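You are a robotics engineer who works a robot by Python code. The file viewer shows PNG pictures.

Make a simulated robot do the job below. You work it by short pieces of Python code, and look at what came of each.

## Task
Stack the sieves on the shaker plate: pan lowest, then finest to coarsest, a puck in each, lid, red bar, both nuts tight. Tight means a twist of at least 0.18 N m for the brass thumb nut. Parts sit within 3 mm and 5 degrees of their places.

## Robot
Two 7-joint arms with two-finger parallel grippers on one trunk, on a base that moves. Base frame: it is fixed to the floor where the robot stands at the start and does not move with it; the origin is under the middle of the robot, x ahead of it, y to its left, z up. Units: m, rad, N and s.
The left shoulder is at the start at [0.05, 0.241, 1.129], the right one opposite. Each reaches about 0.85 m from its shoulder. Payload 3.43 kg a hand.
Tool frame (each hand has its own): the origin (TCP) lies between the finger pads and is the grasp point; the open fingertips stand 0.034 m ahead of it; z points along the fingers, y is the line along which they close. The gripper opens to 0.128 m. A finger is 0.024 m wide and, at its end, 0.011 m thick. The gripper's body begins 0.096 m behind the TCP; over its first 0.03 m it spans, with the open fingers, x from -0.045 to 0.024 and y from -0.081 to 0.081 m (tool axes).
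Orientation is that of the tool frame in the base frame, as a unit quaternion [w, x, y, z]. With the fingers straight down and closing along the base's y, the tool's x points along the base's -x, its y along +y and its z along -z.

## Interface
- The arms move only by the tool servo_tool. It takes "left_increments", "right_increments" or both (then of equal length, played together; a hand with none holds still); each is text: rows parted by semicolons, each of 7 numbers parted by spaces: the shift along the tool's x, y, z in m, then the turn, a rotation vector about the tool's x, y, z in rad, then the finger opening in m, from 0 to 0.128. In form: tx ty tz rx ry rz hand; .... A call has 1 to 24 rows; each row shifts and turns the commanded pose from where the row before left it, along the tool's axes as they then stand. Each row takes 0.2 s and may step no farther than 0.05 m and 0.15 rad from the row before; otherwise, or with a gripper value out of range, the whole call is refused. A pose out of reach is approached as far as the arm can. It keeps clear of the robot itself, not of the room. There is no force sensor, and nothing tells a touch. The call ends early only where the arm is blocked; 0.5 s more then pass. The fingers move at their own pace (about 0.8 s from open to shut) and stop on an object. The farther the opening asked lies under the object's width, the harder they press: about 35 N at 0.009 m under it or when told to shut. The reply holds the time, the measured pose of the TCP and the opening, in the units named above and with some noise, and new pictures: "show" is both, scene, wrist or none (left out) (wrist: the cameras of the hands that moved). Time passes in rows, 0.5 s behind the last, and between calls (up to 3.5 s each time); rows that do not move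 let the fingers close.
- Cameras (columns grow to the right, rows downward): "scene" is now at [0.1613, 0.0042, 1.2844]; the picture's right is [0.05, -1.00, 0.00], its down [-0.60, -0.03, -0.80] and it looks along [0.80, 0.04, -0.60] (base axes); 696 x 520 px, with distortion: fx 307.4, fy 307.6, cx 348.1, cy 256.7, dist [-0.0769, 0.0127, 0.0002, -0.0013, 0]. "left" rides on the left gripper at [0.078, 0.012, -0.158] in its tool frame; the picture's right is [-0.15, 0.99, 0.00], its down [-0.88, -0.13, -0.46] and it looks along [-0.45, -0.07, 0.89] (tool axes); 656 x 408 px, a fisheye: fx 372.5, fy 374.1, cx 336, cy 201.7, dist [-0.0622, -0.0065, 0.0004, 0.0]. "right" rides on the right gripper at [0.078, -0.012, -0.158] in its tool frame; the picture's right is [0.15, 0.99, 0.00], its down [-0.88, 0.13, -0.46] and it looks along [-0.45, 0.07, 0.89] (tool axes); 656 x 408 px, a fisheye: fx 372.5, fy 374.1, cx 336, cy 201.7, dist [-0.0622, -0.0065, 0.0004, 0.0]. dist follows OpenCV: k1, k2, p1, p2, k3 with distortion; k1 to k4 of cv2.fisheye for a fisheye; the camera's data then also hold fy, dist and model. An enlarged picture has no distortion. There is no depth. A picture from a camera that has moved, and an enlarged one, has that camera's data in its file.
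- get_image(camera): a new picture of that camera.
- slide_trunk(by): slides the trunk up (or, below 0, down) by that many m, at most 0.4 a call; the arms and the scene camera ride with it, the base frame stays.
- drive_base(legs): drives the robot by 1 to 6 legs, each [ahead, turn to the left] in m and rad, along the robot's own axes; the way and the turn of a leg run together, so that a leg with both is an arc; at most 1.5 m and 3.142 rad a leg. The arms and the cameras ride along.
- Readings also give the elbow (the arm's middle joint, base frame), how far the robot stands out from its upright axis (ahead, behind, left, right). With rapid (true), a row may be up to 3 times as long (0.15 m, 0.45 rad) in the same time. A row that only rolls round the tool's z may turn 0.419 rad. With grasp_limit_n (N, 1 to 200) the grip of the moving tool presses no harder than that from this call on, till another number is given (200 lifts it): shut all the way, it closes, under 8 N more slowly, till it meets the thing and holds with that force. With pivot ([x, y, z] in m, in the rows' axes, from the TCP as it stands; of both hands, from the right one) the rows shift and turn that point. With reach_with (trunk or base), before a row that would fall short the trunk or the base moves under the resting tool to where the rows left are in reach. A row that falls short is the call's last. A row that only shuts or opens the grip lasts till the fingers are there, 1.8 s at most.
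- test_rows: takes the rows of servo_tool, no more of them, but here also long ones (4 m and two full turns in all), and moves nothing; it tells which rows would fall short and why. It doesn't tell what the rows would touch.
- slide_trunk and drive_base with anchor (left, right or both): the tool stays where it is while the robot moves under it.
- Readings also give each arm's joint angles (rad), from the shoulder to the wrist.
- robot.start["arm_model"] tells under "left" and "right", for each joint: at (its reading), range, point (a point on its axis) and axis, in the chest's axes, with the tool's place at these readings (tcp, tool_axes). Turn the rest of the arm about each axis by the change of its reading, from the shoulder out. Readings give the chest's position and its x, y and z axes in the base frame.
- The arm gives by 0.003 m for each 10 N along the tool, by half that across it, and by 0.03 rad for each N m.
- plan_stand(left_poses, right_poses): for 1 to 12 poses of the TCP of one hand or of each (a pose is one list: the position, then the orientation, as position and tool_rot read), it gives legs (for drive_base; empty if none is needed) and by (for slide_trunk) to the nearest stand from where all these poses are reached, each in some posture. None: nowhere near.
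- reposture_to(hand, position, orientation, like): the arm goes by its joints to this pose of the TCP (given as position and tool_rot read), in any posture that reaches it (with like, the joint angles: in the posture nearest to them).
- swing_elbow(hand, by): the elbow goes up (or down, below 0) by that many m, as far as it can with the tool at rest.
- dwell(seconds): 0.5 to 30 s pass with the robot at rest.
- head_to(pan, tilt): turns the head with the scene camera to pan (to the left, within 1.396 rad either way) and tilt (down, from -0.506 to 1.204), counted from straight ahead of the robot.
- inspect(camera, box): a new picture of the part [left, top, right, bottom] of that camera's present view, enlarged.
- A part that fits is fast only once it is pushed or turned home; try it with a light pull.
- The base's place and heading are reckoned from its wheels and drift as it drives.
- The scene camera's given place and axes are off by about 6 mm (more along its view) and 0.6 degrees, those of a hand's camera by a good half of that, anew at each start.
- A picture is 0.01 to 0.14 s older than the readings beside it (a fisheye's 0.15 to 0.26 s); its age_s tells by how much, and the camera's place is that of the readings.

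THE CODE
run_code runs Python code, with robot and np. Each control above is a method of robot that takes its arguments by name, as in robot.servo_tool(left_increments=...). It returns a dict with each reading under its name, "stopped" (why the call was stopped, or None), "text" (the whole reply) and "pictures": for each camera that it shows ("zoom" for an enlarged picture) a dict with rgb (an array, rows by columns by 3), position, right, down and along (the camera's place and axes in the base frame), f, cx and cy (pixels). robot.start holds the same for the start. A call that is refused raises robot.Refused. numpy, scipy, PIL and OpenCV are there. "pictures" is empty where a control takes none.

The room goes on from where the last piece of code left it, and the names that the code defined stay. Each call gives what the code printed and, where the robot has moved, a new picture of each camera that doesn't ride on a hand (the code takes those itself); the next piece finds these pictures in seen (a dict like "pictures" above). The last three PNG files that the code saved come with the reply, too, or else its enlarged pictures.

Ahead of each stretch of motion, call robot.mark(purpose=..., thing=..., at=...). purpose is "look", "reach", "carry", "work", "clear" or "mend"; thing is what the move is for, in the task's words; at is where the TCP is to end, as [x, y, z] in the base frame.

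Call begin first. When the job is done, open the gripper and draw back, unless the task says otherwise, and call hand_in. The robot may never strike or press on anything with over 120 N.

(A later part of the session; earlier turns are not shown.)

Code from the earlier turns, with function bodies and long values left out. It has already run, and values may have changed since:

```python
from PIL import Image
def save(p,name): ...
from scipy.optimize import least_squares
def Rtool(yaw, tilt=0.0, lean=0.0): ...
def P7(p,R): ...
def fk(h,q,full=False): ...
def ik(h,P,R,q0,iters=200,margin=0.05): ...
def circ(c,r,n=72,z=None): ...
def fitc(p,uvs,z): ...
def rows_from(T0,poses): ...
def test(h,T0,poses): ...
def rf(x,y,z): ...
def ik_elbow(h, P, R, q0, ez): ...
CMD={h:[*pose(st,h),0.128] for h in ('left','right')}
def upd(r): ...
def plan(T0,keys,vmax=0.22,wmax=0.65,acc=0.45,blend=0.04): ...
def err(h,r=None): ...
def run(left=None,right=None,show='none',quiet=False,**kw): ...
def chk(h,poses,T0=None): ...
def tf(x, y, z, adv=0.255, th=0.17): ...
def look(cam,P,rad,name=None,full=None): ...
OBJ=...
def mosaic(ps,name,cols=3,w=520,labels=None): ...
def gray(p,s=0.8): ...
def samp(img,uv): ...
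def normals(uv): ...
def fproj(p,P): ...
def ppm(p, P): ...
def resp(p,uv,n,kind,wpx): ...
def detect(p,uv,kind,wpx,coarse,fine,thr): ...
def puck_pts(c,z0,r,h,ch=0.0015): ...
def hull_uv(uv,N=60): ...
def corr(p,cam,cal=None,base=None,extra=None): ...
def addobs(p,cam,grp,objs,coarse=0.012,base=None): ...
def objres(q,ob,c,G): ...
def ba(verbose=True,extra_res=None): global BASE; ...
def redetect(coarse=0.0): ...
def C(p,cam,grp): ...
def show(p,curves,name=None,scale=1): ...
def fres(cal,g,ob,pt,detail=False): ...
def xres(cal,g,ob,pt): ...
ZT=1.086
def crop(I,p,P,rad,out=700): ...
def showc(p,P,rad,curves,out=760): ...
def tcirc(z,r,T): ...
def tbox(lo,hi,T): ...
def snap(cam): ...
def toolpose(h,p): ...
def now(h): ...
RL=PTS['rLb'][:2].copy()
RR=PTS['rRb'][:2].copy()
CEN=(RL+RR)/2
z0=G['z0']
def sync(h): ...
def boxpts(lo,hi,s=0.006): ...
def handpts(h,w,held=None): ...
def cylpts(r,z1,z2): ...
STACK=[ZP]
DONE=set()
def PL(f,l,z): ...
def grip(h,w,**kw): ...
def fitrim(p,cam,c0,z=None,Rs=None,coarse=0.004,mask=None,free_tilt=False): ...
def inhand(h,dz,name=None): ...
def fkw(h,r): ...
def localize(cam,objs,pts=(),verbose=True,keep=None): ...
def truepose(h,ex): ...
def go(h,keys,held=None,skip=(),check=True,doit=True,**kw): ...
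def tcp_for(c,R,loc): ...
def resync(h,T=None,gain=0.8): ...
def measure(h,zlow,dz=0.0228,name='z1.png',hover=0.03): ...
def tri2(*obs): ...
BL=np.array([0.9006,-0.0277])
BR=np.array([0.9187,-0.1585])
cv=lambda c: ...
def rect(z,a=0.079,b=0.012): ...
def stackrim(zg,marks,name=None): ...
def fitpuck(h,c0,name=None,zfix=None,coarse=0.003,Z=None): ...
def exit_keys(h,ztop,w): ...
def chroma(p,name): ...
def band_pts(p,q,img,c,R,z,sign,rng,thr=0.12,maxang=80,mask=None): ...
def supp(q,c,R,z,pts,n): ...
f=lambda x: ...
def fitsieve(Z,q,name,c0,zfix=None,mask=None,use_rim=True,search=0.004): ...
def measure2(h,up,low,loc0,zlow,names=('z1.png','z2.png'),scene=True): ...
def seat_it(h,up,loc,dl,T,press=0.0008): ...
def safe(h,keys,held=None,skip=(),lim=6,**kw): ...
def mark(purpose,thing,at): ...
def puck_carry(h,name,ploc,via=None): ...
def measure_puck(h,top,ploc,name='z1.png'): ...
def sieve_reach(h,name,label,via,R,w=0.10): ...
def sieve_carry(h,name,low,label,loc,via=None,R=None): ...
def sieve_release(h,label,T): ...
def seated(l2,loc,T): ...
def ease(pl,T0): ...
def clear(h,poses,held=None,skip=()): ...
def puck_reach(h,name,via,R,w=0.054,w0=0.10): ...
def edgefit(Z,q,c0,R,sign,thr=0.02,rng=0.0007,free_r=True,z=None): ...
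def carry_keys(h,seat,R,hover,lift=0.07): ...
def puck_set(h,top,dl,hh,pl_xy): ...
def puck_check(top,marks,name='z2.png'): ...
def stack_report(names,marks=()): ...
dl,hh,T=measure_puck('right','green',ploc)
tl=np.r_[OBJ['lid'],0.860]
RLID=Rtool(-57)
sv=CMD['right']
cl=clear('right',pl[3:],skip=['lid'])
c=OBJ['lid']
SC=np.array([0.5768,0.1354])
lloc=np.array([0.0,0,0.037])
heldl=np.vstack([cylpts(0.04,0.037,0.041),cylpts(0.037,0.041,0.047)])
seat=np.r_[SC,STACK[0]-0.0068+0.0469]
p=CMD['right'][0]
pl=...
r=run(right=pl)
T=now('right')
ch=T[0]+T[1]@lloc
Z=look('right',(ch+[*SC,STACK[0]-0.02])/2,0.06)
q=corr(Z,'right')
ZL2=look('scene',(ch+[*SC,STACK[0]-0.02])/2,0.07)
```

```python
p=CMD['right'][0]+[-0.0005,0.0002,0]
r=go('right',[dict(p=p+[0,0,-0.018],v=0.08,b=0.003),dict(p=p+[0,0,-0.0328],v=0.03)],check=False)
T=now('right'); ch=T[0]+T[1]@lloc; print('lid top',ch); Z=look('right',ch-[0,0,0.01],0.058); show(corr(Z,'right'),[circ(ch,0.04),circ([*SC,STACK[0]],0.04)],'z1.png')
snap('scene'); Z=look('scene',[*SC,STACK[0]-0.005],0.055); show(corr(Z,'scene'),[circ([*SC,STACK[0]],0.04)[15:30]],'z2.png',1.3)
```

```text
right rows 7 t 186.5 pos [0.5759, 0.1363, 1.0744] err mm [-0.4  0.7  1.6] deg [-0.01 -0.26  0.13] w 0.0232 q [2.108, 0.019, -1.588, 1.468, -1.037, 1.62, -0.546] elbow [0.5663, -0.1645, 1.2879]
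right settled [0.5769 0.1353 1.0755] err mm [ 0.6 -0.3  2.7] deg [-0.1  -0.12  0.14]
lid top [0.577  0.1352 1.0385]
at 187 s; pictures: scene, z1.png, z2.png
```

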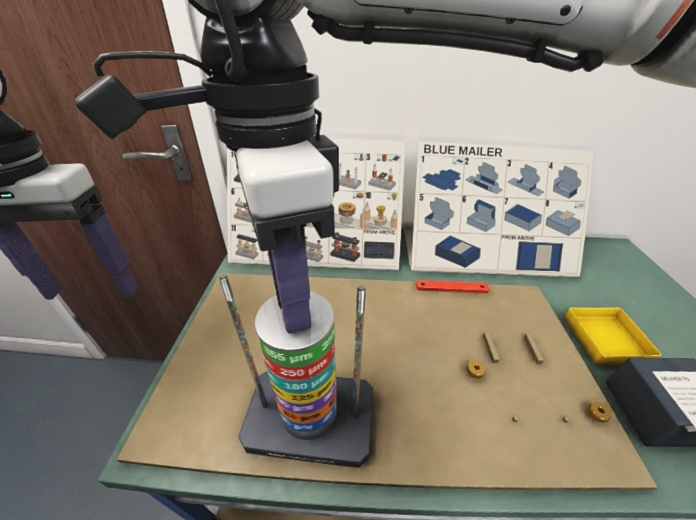

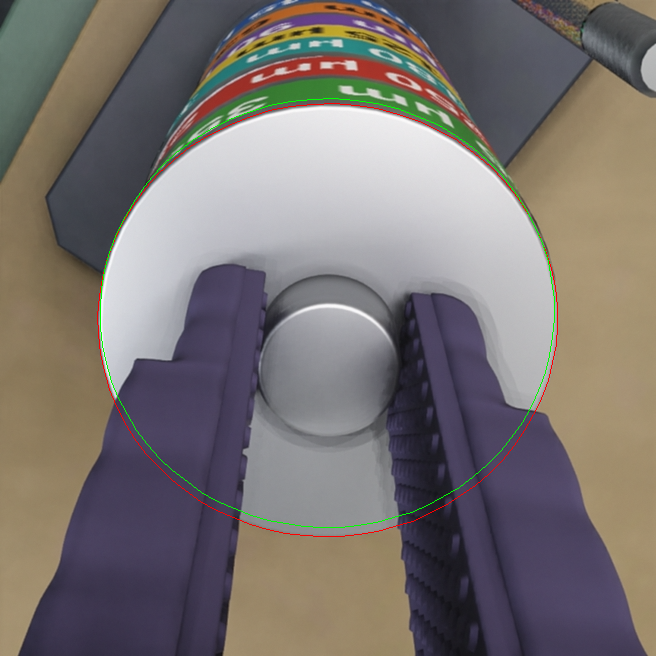

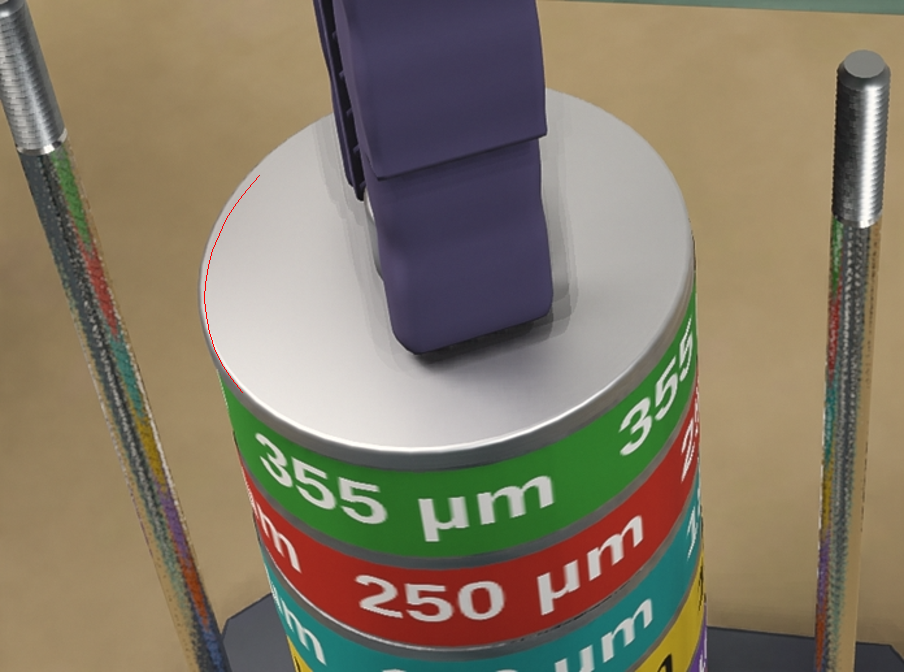

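```python
mark('clear','lid',PL(0,0,1.11)); resync('right',T,0.4); r=grip('right',0.042); STACK[0]=1.0385
BM=(BL+BR)/2; YB=np.degrees(np.arctan2(*(BL-BR)[::-1]))-180; print(BM,YB)
for lean in (0,2,3,4,5):
    R=Rtool(YB,0,lean); tl=np.r_[BM,z0+0.0045]-R@[0,0,0.034]
    print(lean,test('right',CMD['right'][:2],[([0.75,0,1.05],R,0.042),(tl+[0,0,0.06],R,0.042),(tl,R,0.042)]))
```

```text
right rows 1 t 187.3 pos [0.576, 0.1348, 1.0737] err mm [-0.3 -0.9  0. ] deg [-0.11 -0.2   0.13] w 0.0418 q [2.107, 0.019, -1.59, 1.473, -1.038, 1.616, -0.545] elbow [0.569, -0.1648, 1.2853]
[ 0.9096 -0.0931] -82.12148936283631
0 right hand would fall short: row 2, 3 (row 2: the arm is stretched; short by 0.008 m and 0.0 rad; no clear posture reaches the last pose from here; it does with the base 0.1 m ahead and 0.0 to the left; it does with the tool turned by [0.035, -0.262, 0.0] rad about the base axes; with reach_with the robot looks for a place from which the rows are in reach)
2 every row is in reach
3 every row is in reach
4 every row is in reach
5 every row is in reach
at 187 s; pictures: scene
```

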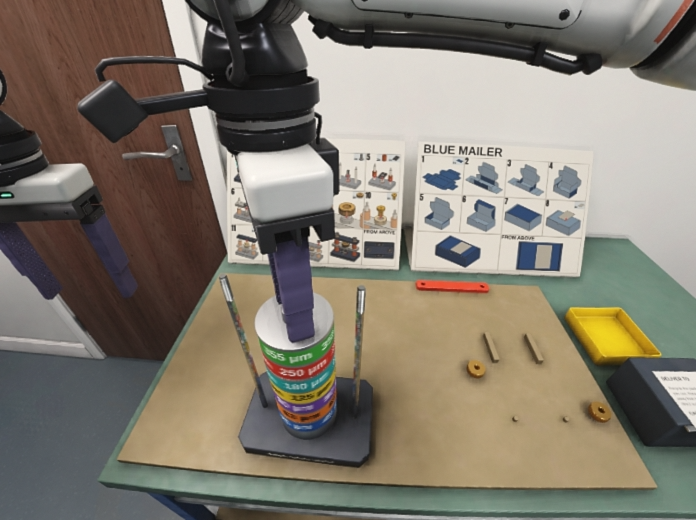

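```python
RB_=Rtool(YB,0,3.5); tl=np.r_[BM,z0+0.004]-RB_@[0,0,0.034]; p=CMD['right'][0]
pl=ease(plan(CMD['right'],[dict(p=np.r_[p[:2],1.108],b=0.02),dict(p=PL(0.09,-0.02,1.11),b=0.05),dict(p=tl+[-0.012,0,0.085],R=RB_,b=0.05),dict(p=tl+[-0.002,0,0.03],b=0.015),dict(p=tl,v=0.06)]),CMD['right'])
print(clear('right',pl),chk('right',pl))
mark('reach','red bar',tl); r=run(right=pl)
T=now('right'); Z=look('right',[*BM,z0+0.01],0.1); q=corr(Z,'right')
def barrect(a,b,z,hl=0.079,hw=0.012):
    u=(a-b)[:2]/np.linalg.norm((a-b)[:2]); v=np.array([u[1],-u[0]]); m=(a+b)[:2]/2
    return np.array([[*(m+i*hl*u+j*hw*v),z] for i,j in ((1,1),(1,-1),(-1,-1),(-1,1),(1,1))])
show(q,[barrect(BL,BR,z0+0.01),circ([*BL,z0+0.01],0.005),circ([*BR,z0+0.01],0.005)],'z1.png',1.4)
snap('scene'); Z=look('scene',[*BM,z0+0.015],0.09); save(Z,'z2.png')
```

```text
{'rodR': 29, 'stack': 4, 'bar': 9} every row is in reach
right rows 19 t 191.3 pos [0.907, -0.0941, 0.8496] err mm [-0.6 -0.7 -1. ] deg [-0.    0.17 -0.25] w 0.0418 q [1.564, 0.18, -1.85, 0.503, -1.346, 1.375, -1.251] elbow [0.615, -0.2076, 1.1216]
right settled [ 0.907  -0.0944  0.8498] err mm [-0.6 -1.  -0.8] deg [ 0.01  0.12 -0.19]
at 191 s; pictures: scene, z1.png, z2.png
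```

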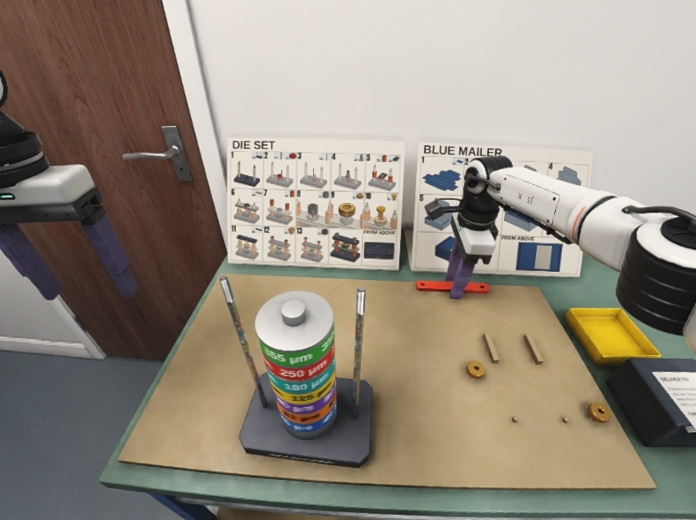

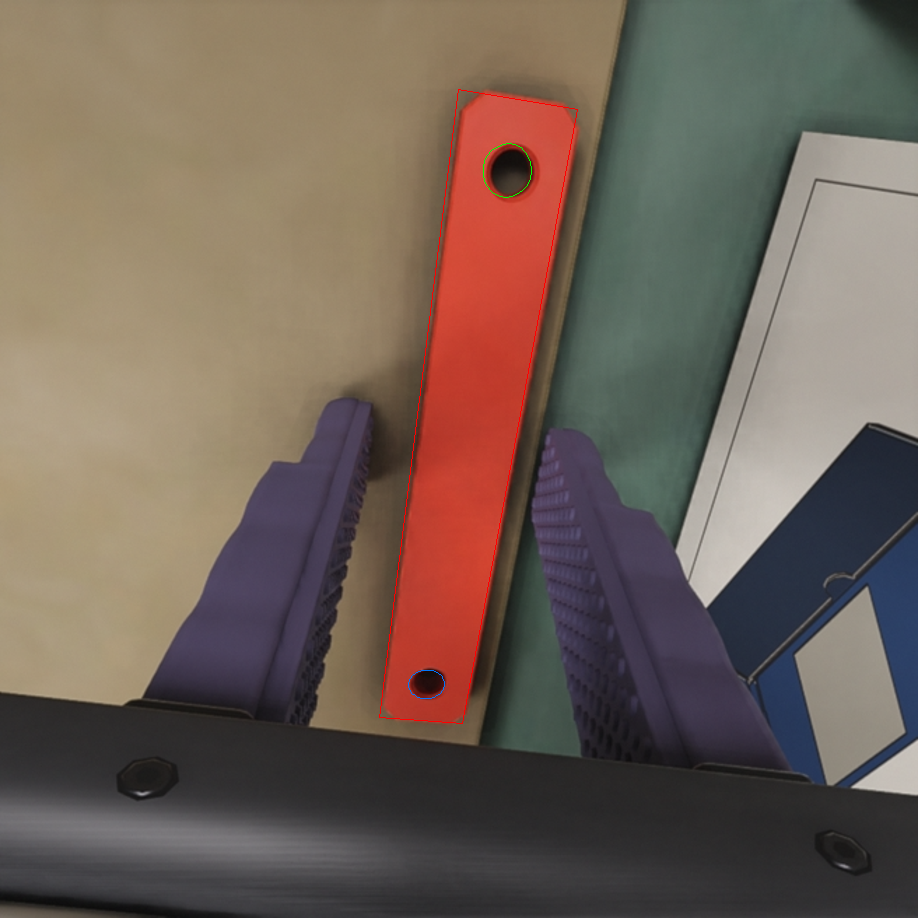

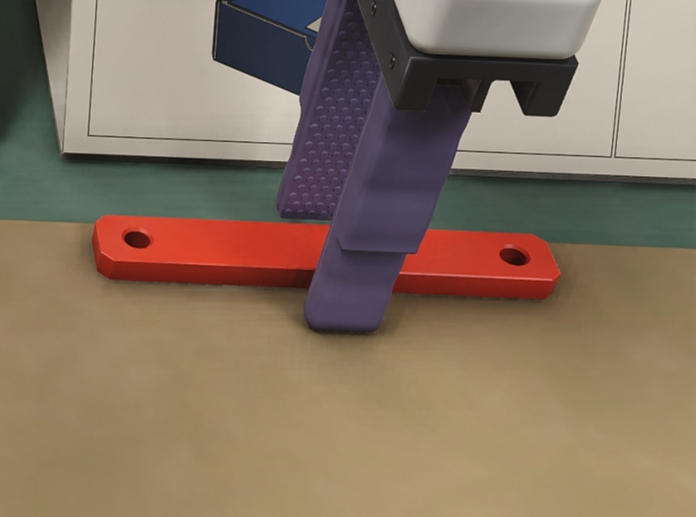

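```python
resync('right',T,0.7); mark('reach','red bar',CMD['right'][0]); r=grip('right',0.013); assert 0.020<r['right_width']<0.026; DONE.add('bar')
heldb=boxpts([-0.08,-0.012,0.027],[0.08,0.012,0.037])
YBAR=np.degrees(np.arctan2(*(RL-RR)[::-1]))-180; RBAR=Rtool(YBAR); p=CMD['right'][0]
hov=np.r_[CEN+[0,-0.001],ZT+0.018+0.037]
pl=safe('right',[dict(p=p+[-0.008,0,0.065],b=0.04),dict(p=PL(0.11,-0.02,hov[2]+0.012),R=RBAR,b=0.06),dict(p=hov+[0,0,0.016],b=0.014),dict(p=hov,v=0.08)],heldb)
mark('carry','red bar',np.r_[CEN,1.09]); r=run(right=pl)
T=now('right'); snap('scene')
ZB0=look('right',T[0]+T[1]@[0,0,0.03],0.1); ZB1=look('right',T[0]+T[1]@[0.067,0,0.032],0.02); ZB2=look('right',T[0]+T[1]@[-0.065,0,0.03],0.02); ZB3=look('scene',np.r_[CEN,1.10],0.085)
mosaic([ZB1,ZB2],'z1.png',cols=2,w=656); save(ZB0,'z2.png'); Image.fromarray(ZB3['rgb']).resize((1392,1034),Image.BICUBIC).save('z3.png')
```

```text
right rows 1 t 192.3 pos [0.907, -0.0923, 0.8488] err mm [-0.2  1.7 -1.2] deg [ 0.08  0.09 -0.09] w 0.0237 q [1.566, 0.178, -1.85, 0.503, -1.346, 1.374, -1.25] elbow [0.615, -0.2076, 1.1216]
right 18 rows {'rodL': 18, 'rodR': 18} every row is in reach
right rows 18 t 196.0 pos [0.5751, 0.1369, 1.1407] err mm [-1.   3.  -0.3] deg [0.08 0.08 0.15] w 0.0237 q [2.232, -0.009, -1.566, 1.314, -0.923, 1.726, -0.138] elbow [0.5452, -0.1583, 1.3183]
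right settled [0.5745 0.1343 1.1418] err mm [-1.6  0.4  0.8] deg [0.02 0.21 0.13]
at 196 s; pictures: scene, z1.png, z2.png, z3.png
```

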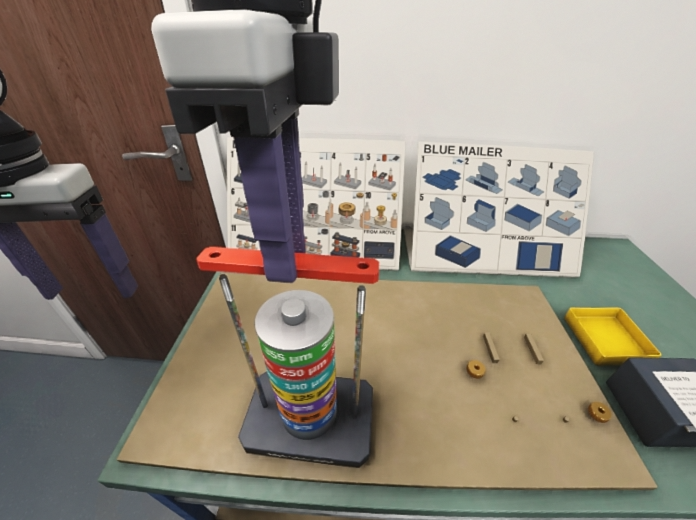

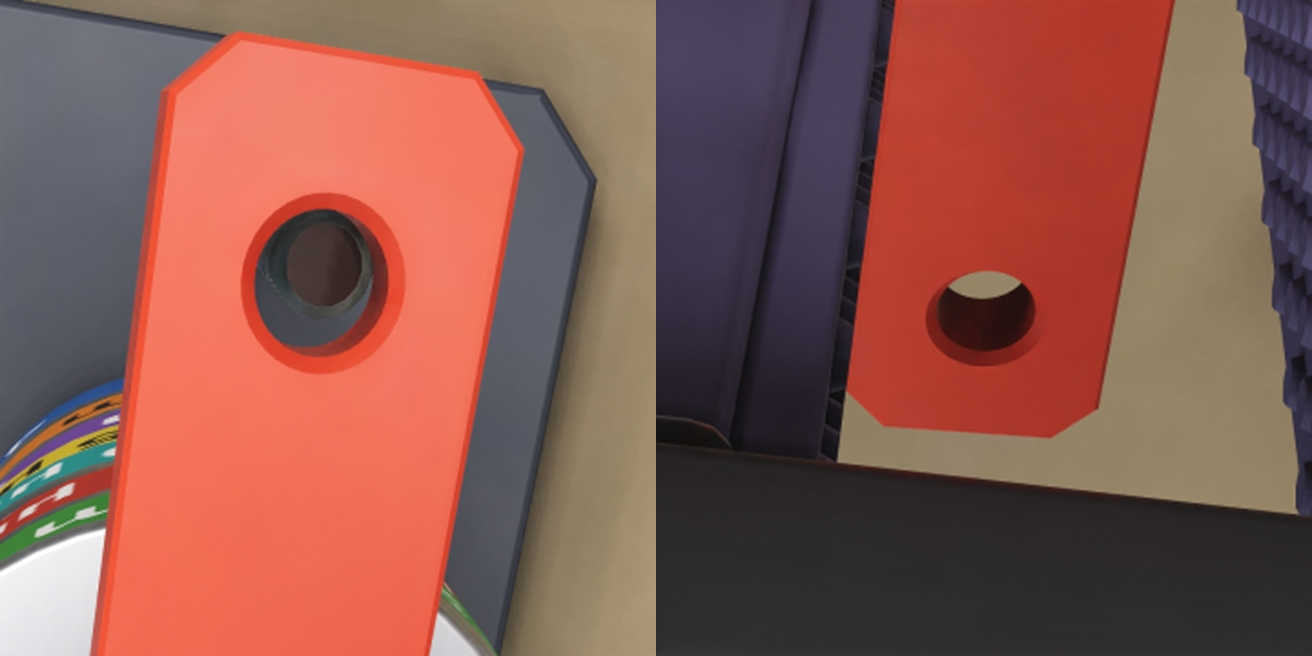

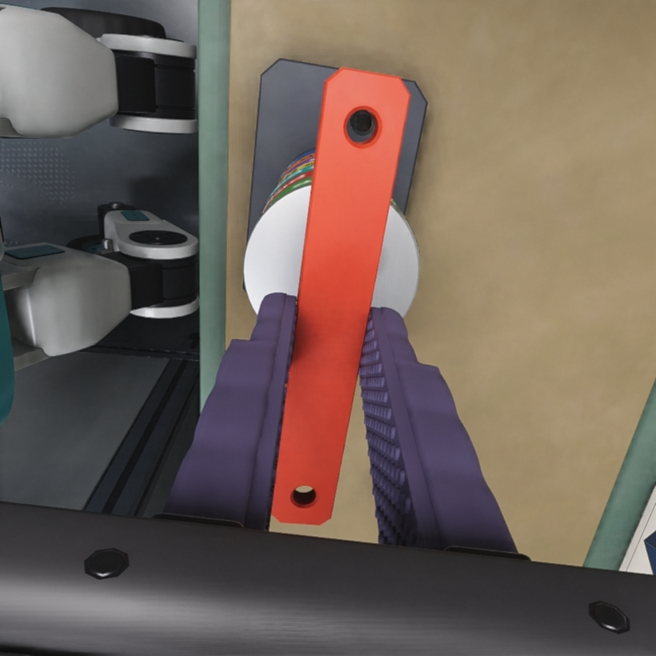

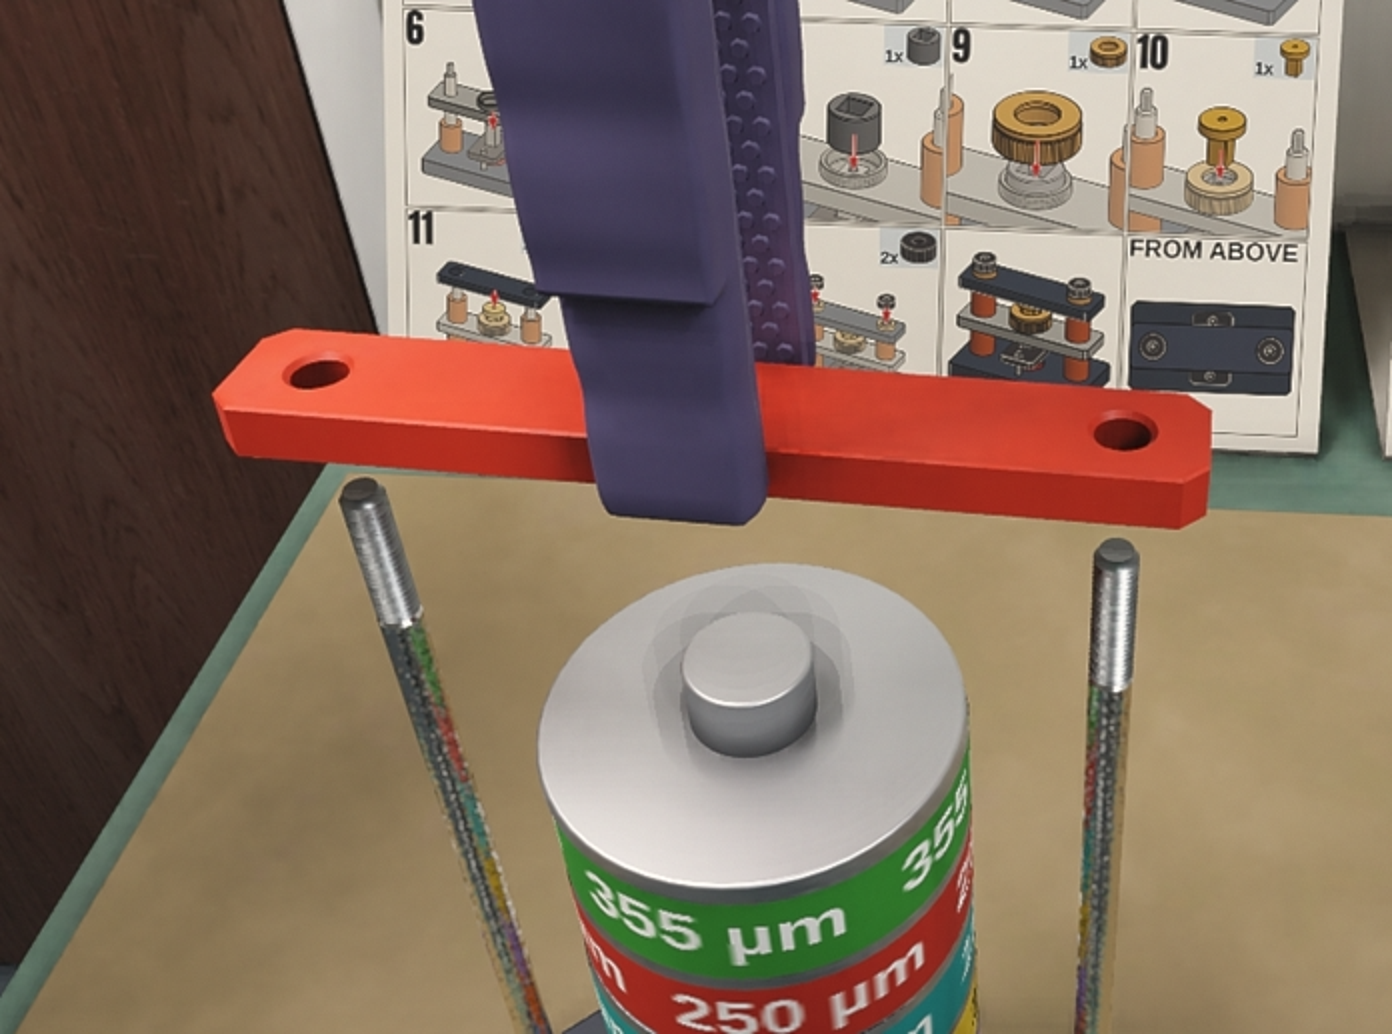

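```python
def solve_bar(obs_holes,obs_marks,g0):
    # obs_holes: (pic,cam,idx,u,v,sig) ; obs_marks: (pic,cam,P,u,v,sig)
    def f(x):
        ex={'right':x[6:12],'scene':x[12:18]}; out=[ex['right']/[.001,.001,.001,.0012,.0012,.0012],ex['scene']/[.0007,.0007,.0007,.001,.001,.001],[(np.linalg.norm(x[:3]-x[3:6])-0.1318)/0.0003]]
        for p,c,i,u,v,s in obs_holes: out.append((fproj(corr(p,c,extra=ex[c]),x[3*i:3*i+3])[0]-[u,v])/s)
        for p,c,P,u,v,s in obs_marks: out.append((fproj(corr(p,c,extra=ex[c]),P)[0]-[u,v])/s)
        return np.concatenate(out)
    s=least_squares(f,np.r_[g0,np.zeros(12)],x_scale=0.001); print('res',s.fun[12:].round(1),'extras',(s.x[6:]*1000).round(1),'sd',(np.sqrt(np.diag(np.linalg.inv(s.jac.T@s.jac)))[:6]*1000).round(1))
    return s.x
h2=lambda u,v:(u/2-0.25,v/2-0.25)
x=solve_bar([(ZB3,'scene',0,*h2(319,372),0.7),(ZB3,'scene',1,*h2(1123,432),0.7),(ZB1,'right',0,323,283,1.5),(ZB2,'right',1,330,318,2)],
            [(ZB3,'scene',np.r_[RL,ZT],*h2(361,487),0.8),(ZB3,'scene',np.r_[RR,ZT],*h2(1116,547),0.8),(ZB1,'right',np.r_[RL,ZT],325,264,2)],np.r_[RL,1.114,RR,1.114])
HL,HR=x[:3],x[3:6]; print(HL,HR,'offsets mm',((HL[:2]-RL)*1000).round(1),((HR[:2]-RR)*1000).round(1))
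Tt=truepose('right',x[6:12]); print('TCP',Tt[0],'holes in tool',(Tt[1].T@(HL-Tt[0])*1000).round(1),(Tt[1].T@(HR-Tt[0])*1000).round(1))
q=corr(ZB0,'right',extra=x[6:12]); qs=corr(ZB3,'scene',extra=x[12:18])
cur=lambda:[np.c_[barrect(HL,HR,0)[:,:2],[HL[2],HL[2],HR[2],HR[2],HL[2]]],np.c_[barrect(HL,HR,0)[:,:2],np.array([HL[2],HL[2],HR[2],HR[2],HL[2]])-0.01],circ([*SC,1.0385],0.04),circ([*RR,ZT],0.003),circ([*RL,ZT],0.003)]
show(q,cur(),'z1.png',1.6); show(qs,cur(),'z2.png',2)
```

```text
res [ 0.1  0.2 -0.1  0.6 -0.6 -0.  -0.1 -0.3 -0.7 -0.1  0.5 -0.7  0.7  0.3  0.6] extras [-0.  -0.7  2.   0.2 -0.1  0.4  0.4  0.6 -0.  -0.4  0.2 -0.1] sd [0.2 0.1 0.4 0.3 0.2 0.4]
[0.5687 0.2    1.1125] [0.5803 0.0687 1.1126] offsets mm [-1.7 -0.4] [-1.4 -0.7]
TCP [0.5745 0.1341 1.1397] holes in tool [66.2  0.1 27.2] [-65.6   0.1  27.1]
at 196 s; pictures: z1.png, z2.png
```

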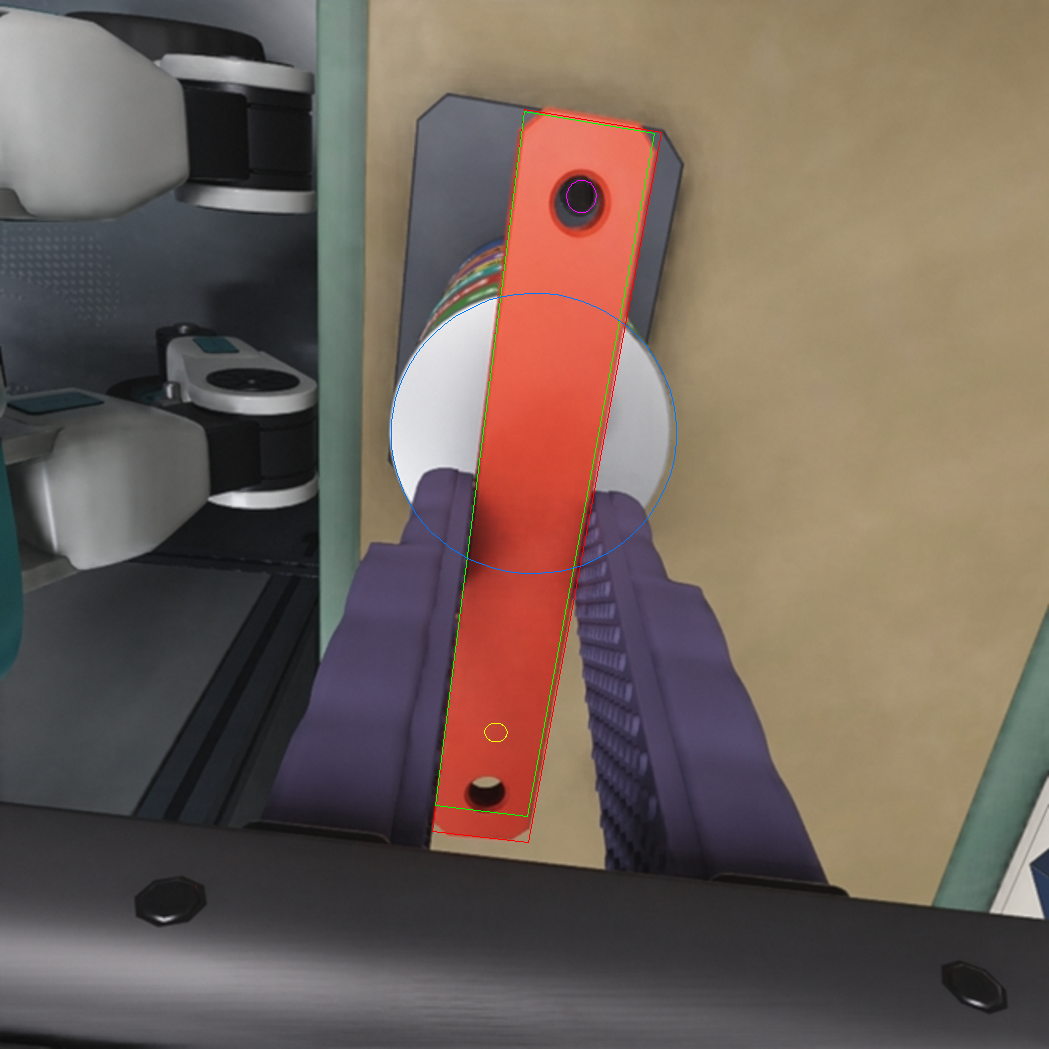

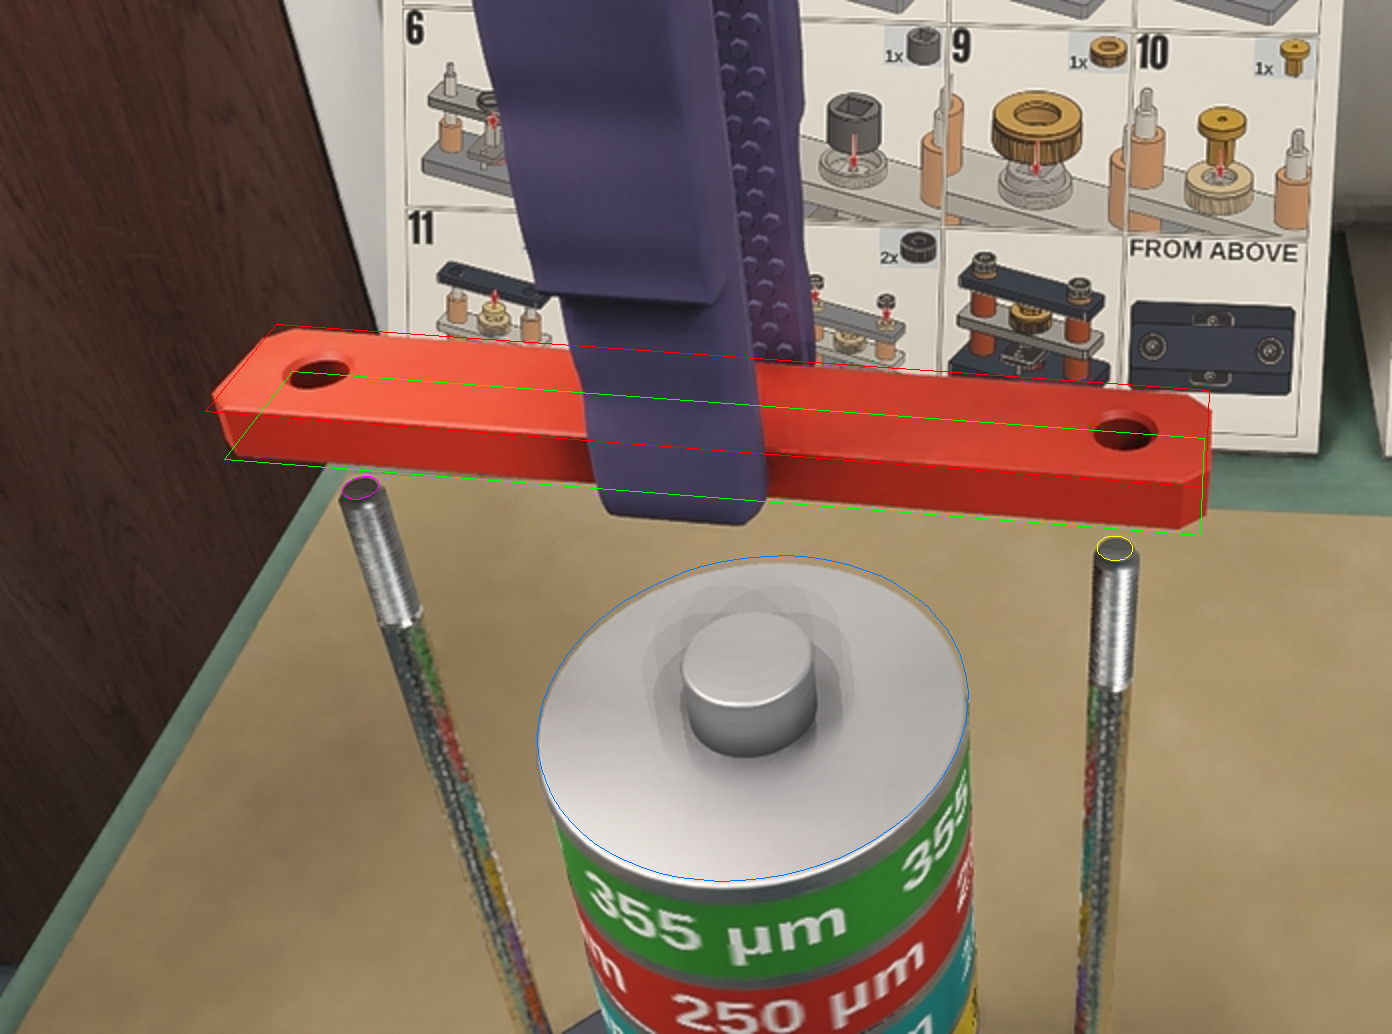

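```python
p=CMD['right'][0]+[0.0015,0.0005,0]
r=go('right',[dict(p=p+[0,0,-0.0145],v=0.04)],check=False)
T=now('right'); snap('scene')
ZB1=look('right',T[0]+T[1]@[0.067,0,0.032],0.02); ZB2=look('right',T[0]+T[1]@[-0.065,0,0.03],0.02); ZB3=look('scene',np.r_[CEN,1.09],0.085)
mosaic([ZB1,ZB2],'z1.png',cols=2,w=656); Image.fromarray(ZB3['rgb']).resize((1392,1034),Image.BICUBIC).save('z3.png')
```

```text
right rows 5 t 197.1 pos [0.5768, 0.1353, 1.125] err mm [-0.8  0.9 -1.5] deg [ 0.08 -0.08 -0.01] w 0.0237 q [2.21, 0.0, -1.58, 1.347, -0.942, 1.696, -0.127] elbow [0.5489, -0.1605, 1.313]
right settled [0.5773 0.135  1.1265] err mm [-0.3  0.6 -0. ] deg [0.01 0.08 0.06]
at 197 s; pictures: scene, z1.png, z3.png
```

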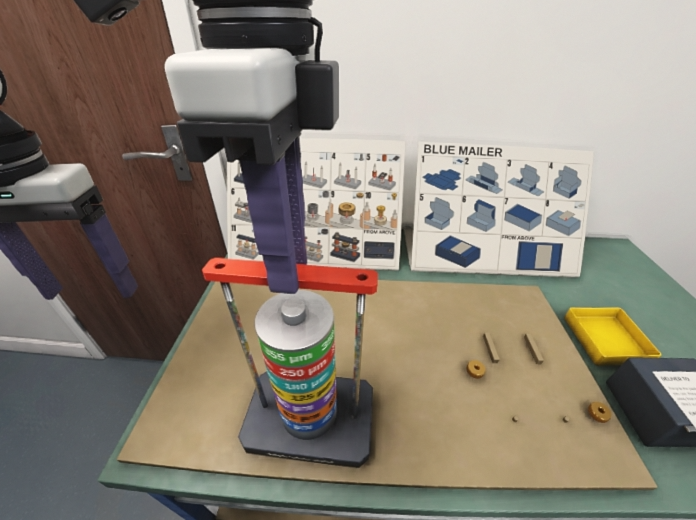

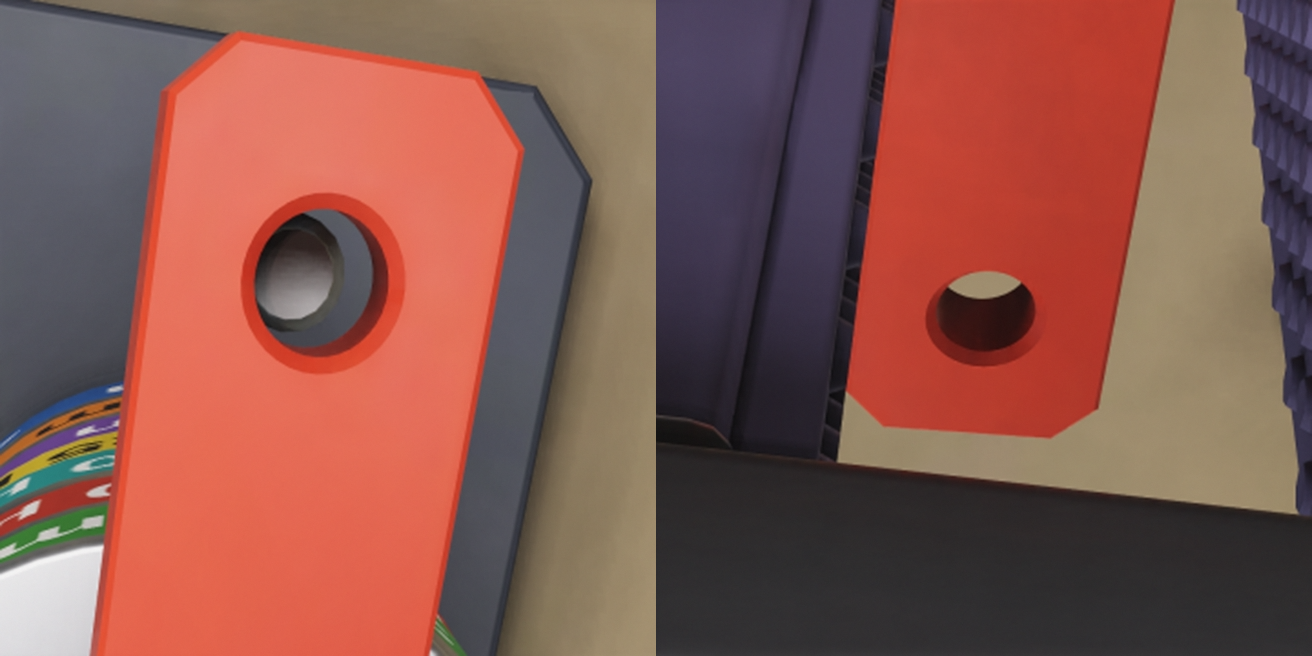

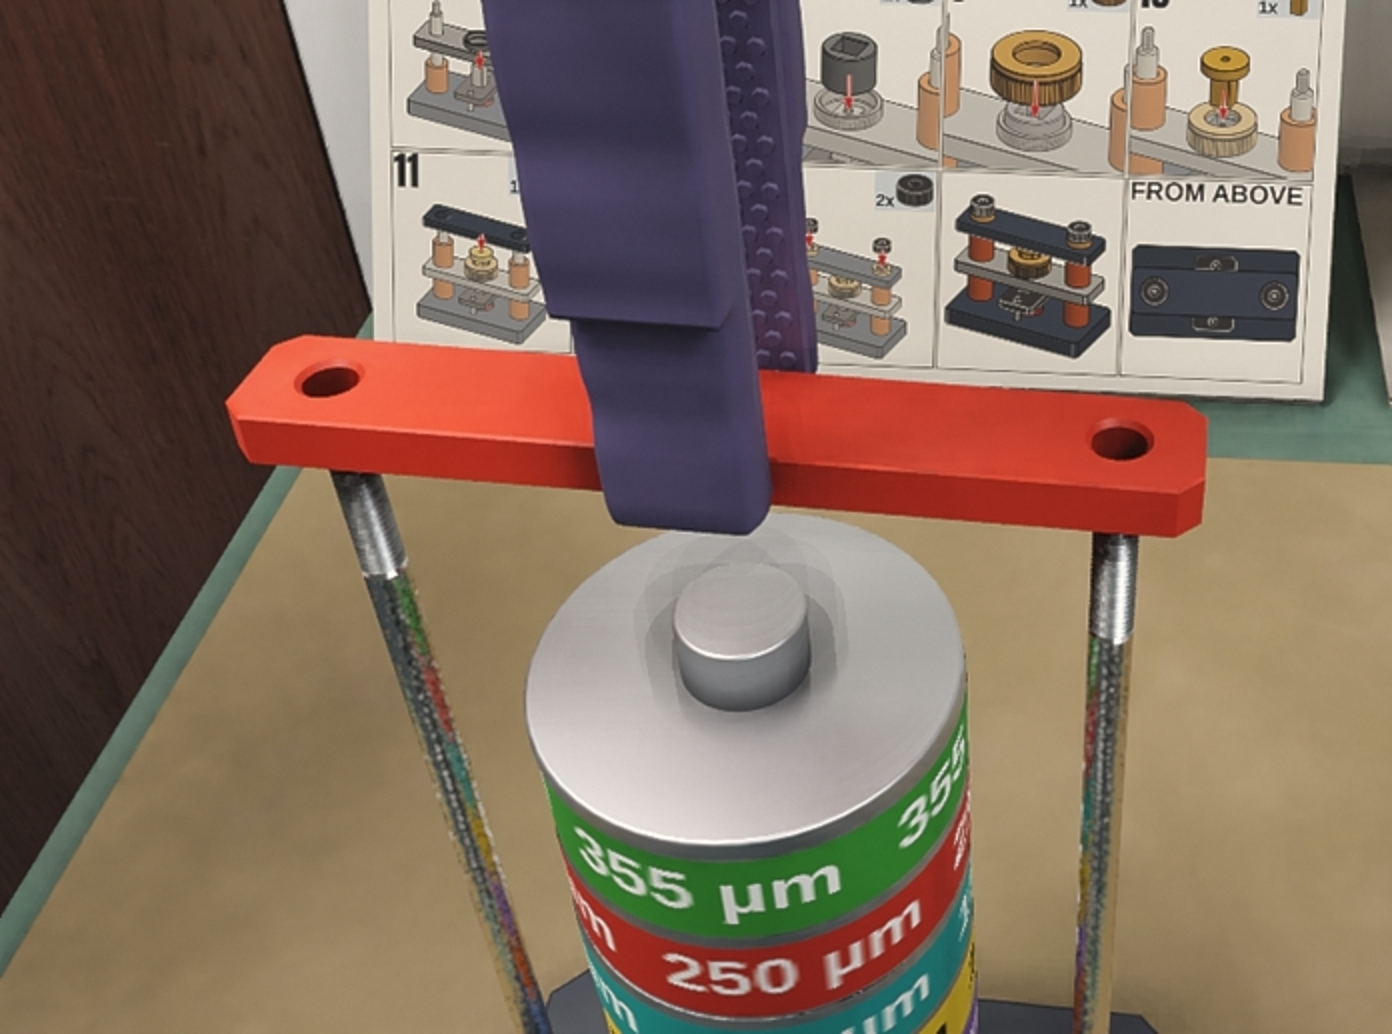

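```python
p=CMD['right'][0]+[-0.0009,0,0]
r=go('right',[dict(p=p+[0,0,-0.001],v=0.01,b=0.0003),dict(p=p+[0,0,-0.008],v=0.015,b=0.001),dict(p=p+[0,0,-0.0358],v=0.04)],check=False)
T=now('right'); snap('scene')
ZB0=look('right',T[0]+T[1]@[0,0,0.03],0.1); ZB3=look('scene',np.r_[CEN,1.06],0.085)
save(ZB0,'z1.png'); Image.fromarray(ZB3['rgb']).resize((1392,1034),Image.BICUBIC).save('z3.png')
```

```text
right rows 9 t 199.0 pos [0.5758, 0.1377, 1.092] err mm [-0.9  3.3  1.3] deg [ 0.08 -0.08 -0.01] w 0.0237 q [2.162, 0.016, -1.609, 1.435, -0.981, 1.623, -0.089] elbow [0.5572, -0.163, 1.2981]
right settled [0.5762 0.1347 1.0921] err mm [-0.5  0.3  1.4] deg [0.13 0.16 0.06]
at 199 s; pictures: scene, z1.png, z3.png
```

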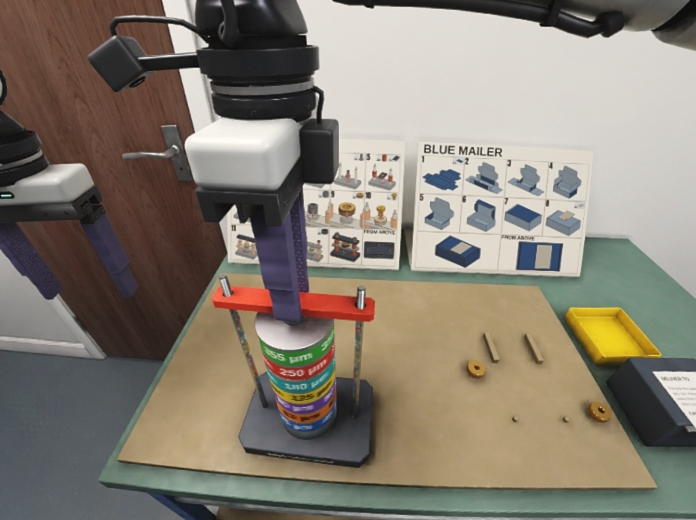

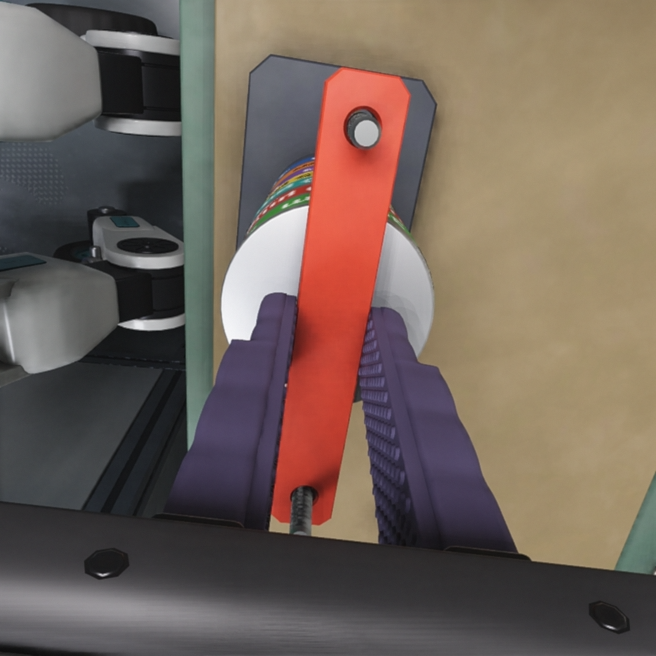

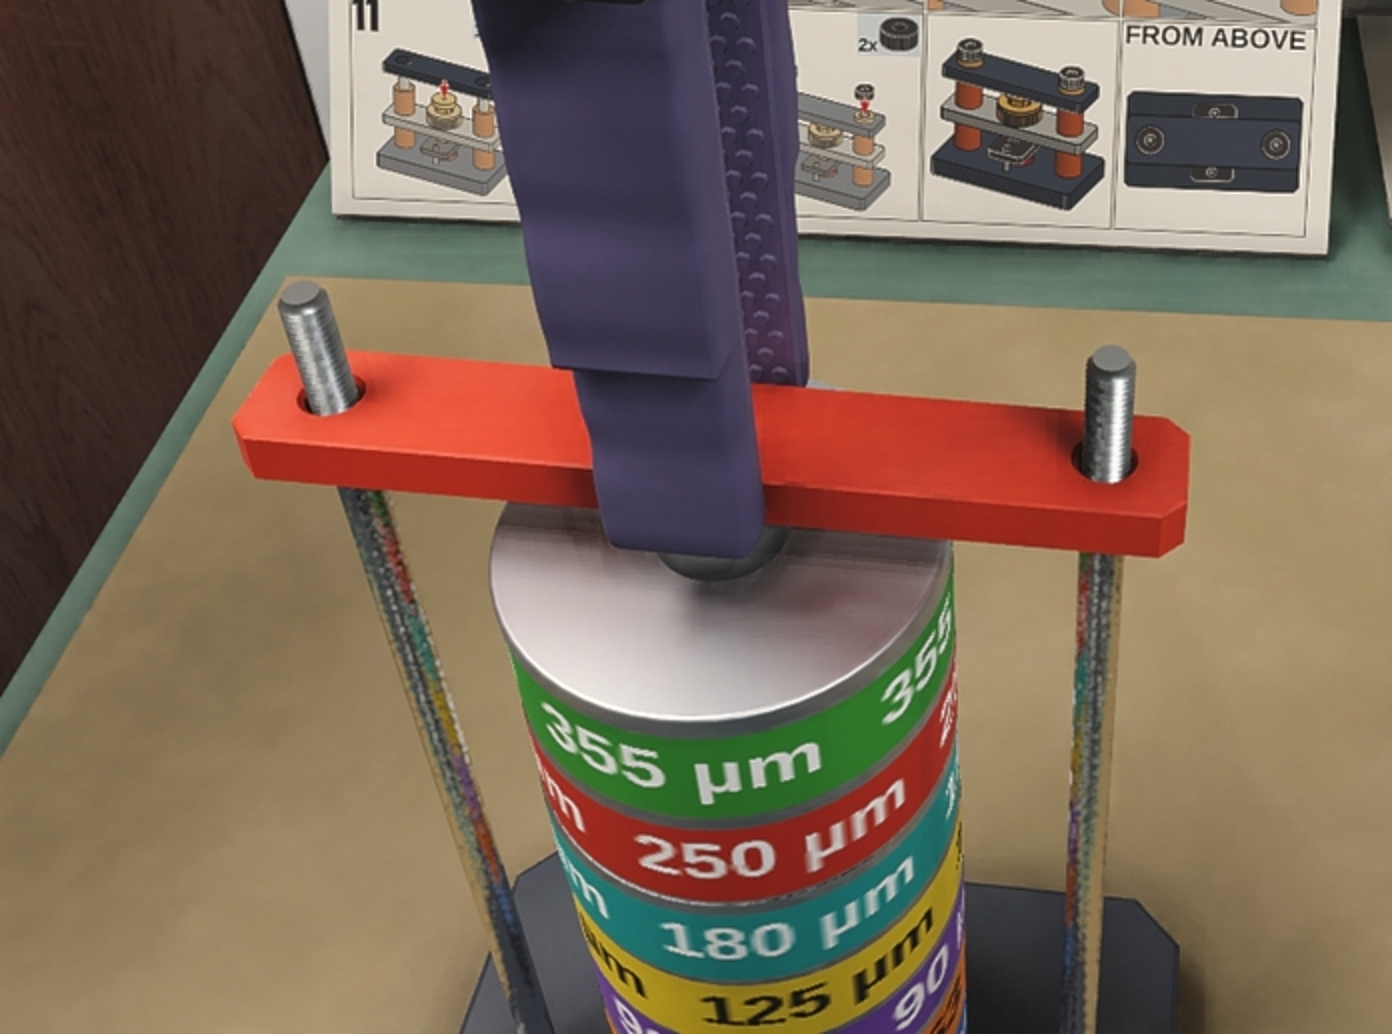

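```python
mark('clear','red bar',PL(0,0,1.135)); resync('right',T,0.5); r=grip('right',0.046); STACK[0]=1.064
ZN=z0+0.005+0.034; tl=np.r_[OBJ['n1'],ZN]; p=CMD['right'][0]; RN=Rtool(-35)
pl=ease(plan(CMD['right'],[dict(p=np.r_[p[:2],1.125],b=0.02),dict(p=PL(0.075,-0.03,1.128),b=0.05),dict(p=tl+[0,0.01,0.10],R=RN,b=0.05),dict(p=tl+[0,0,0.035],b=0.015),dict(p=tl,v=0.07)]),CMD['right'])
sv=CMD['right']; CMD['right']=list(pl[1]); cl=clear('right',pl[2:],skip=['n1']); CMD['right']=sv; print(cl,pl[1][0],chk('right',pl)); assert min(cl.values())>6
mark('reach','nut',tl); r=run(right=pl)
T=now('right'); Z=look('right',[*OBJ['n1'],z0+0.012],0.03); q=corr(Z,'right'); c=OBJ['n1']
show(q,[circ([*c,z0+0.0152],0.0145),circ([*c,z0+0.0152],0.005)],'z1.png',1.3)
snap('scene'); ZB3=look('scene',np.r_[CEN,1.06],0.085); qs=corr(ZB3,'scene')
show(qs,[barrect(RL,RR,1.063)+0,circ([*RR,ZT],0.003),circ([*RL,ZT],0.003)],'z2.png',2)
```

```text
right rows 1 t 199.8 pos [0.5787, 0.1355, 1.0892] err mm [ 2.4  0.2 -2.2] deg [-0.08 -0.08 -0.01] w 0.0452 q [2.159, 0.014, -1.611, 1.433, -0.983, 1.621, -0.093] elbow [0.5571, -0.162, 1.3018]
{'rodR': 28, 'stack': 19, 'pegs': 29} [0.5826 0.1334 1.1222] every row is in reach
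right rows 18 t 203.6 pos [0.7019, -0.1162, 0.8518] err mm [0.3 0.7 0.1] deg [-0.14 -0.07 -0.02] w 0.0452 q [1.695, 0.757, -1.854, 1.803, -1.531, 1.36, -1.36] elbow [0.572, -0.3806, 1.147]
right settled [ 0.7027 -0.1151  0.85  ] err mm [ 1.1  1.8 -1.7] deg [-0.18 -0.06  0.02]
at 204 s; pictures: scene, z1.png, z2.png
```

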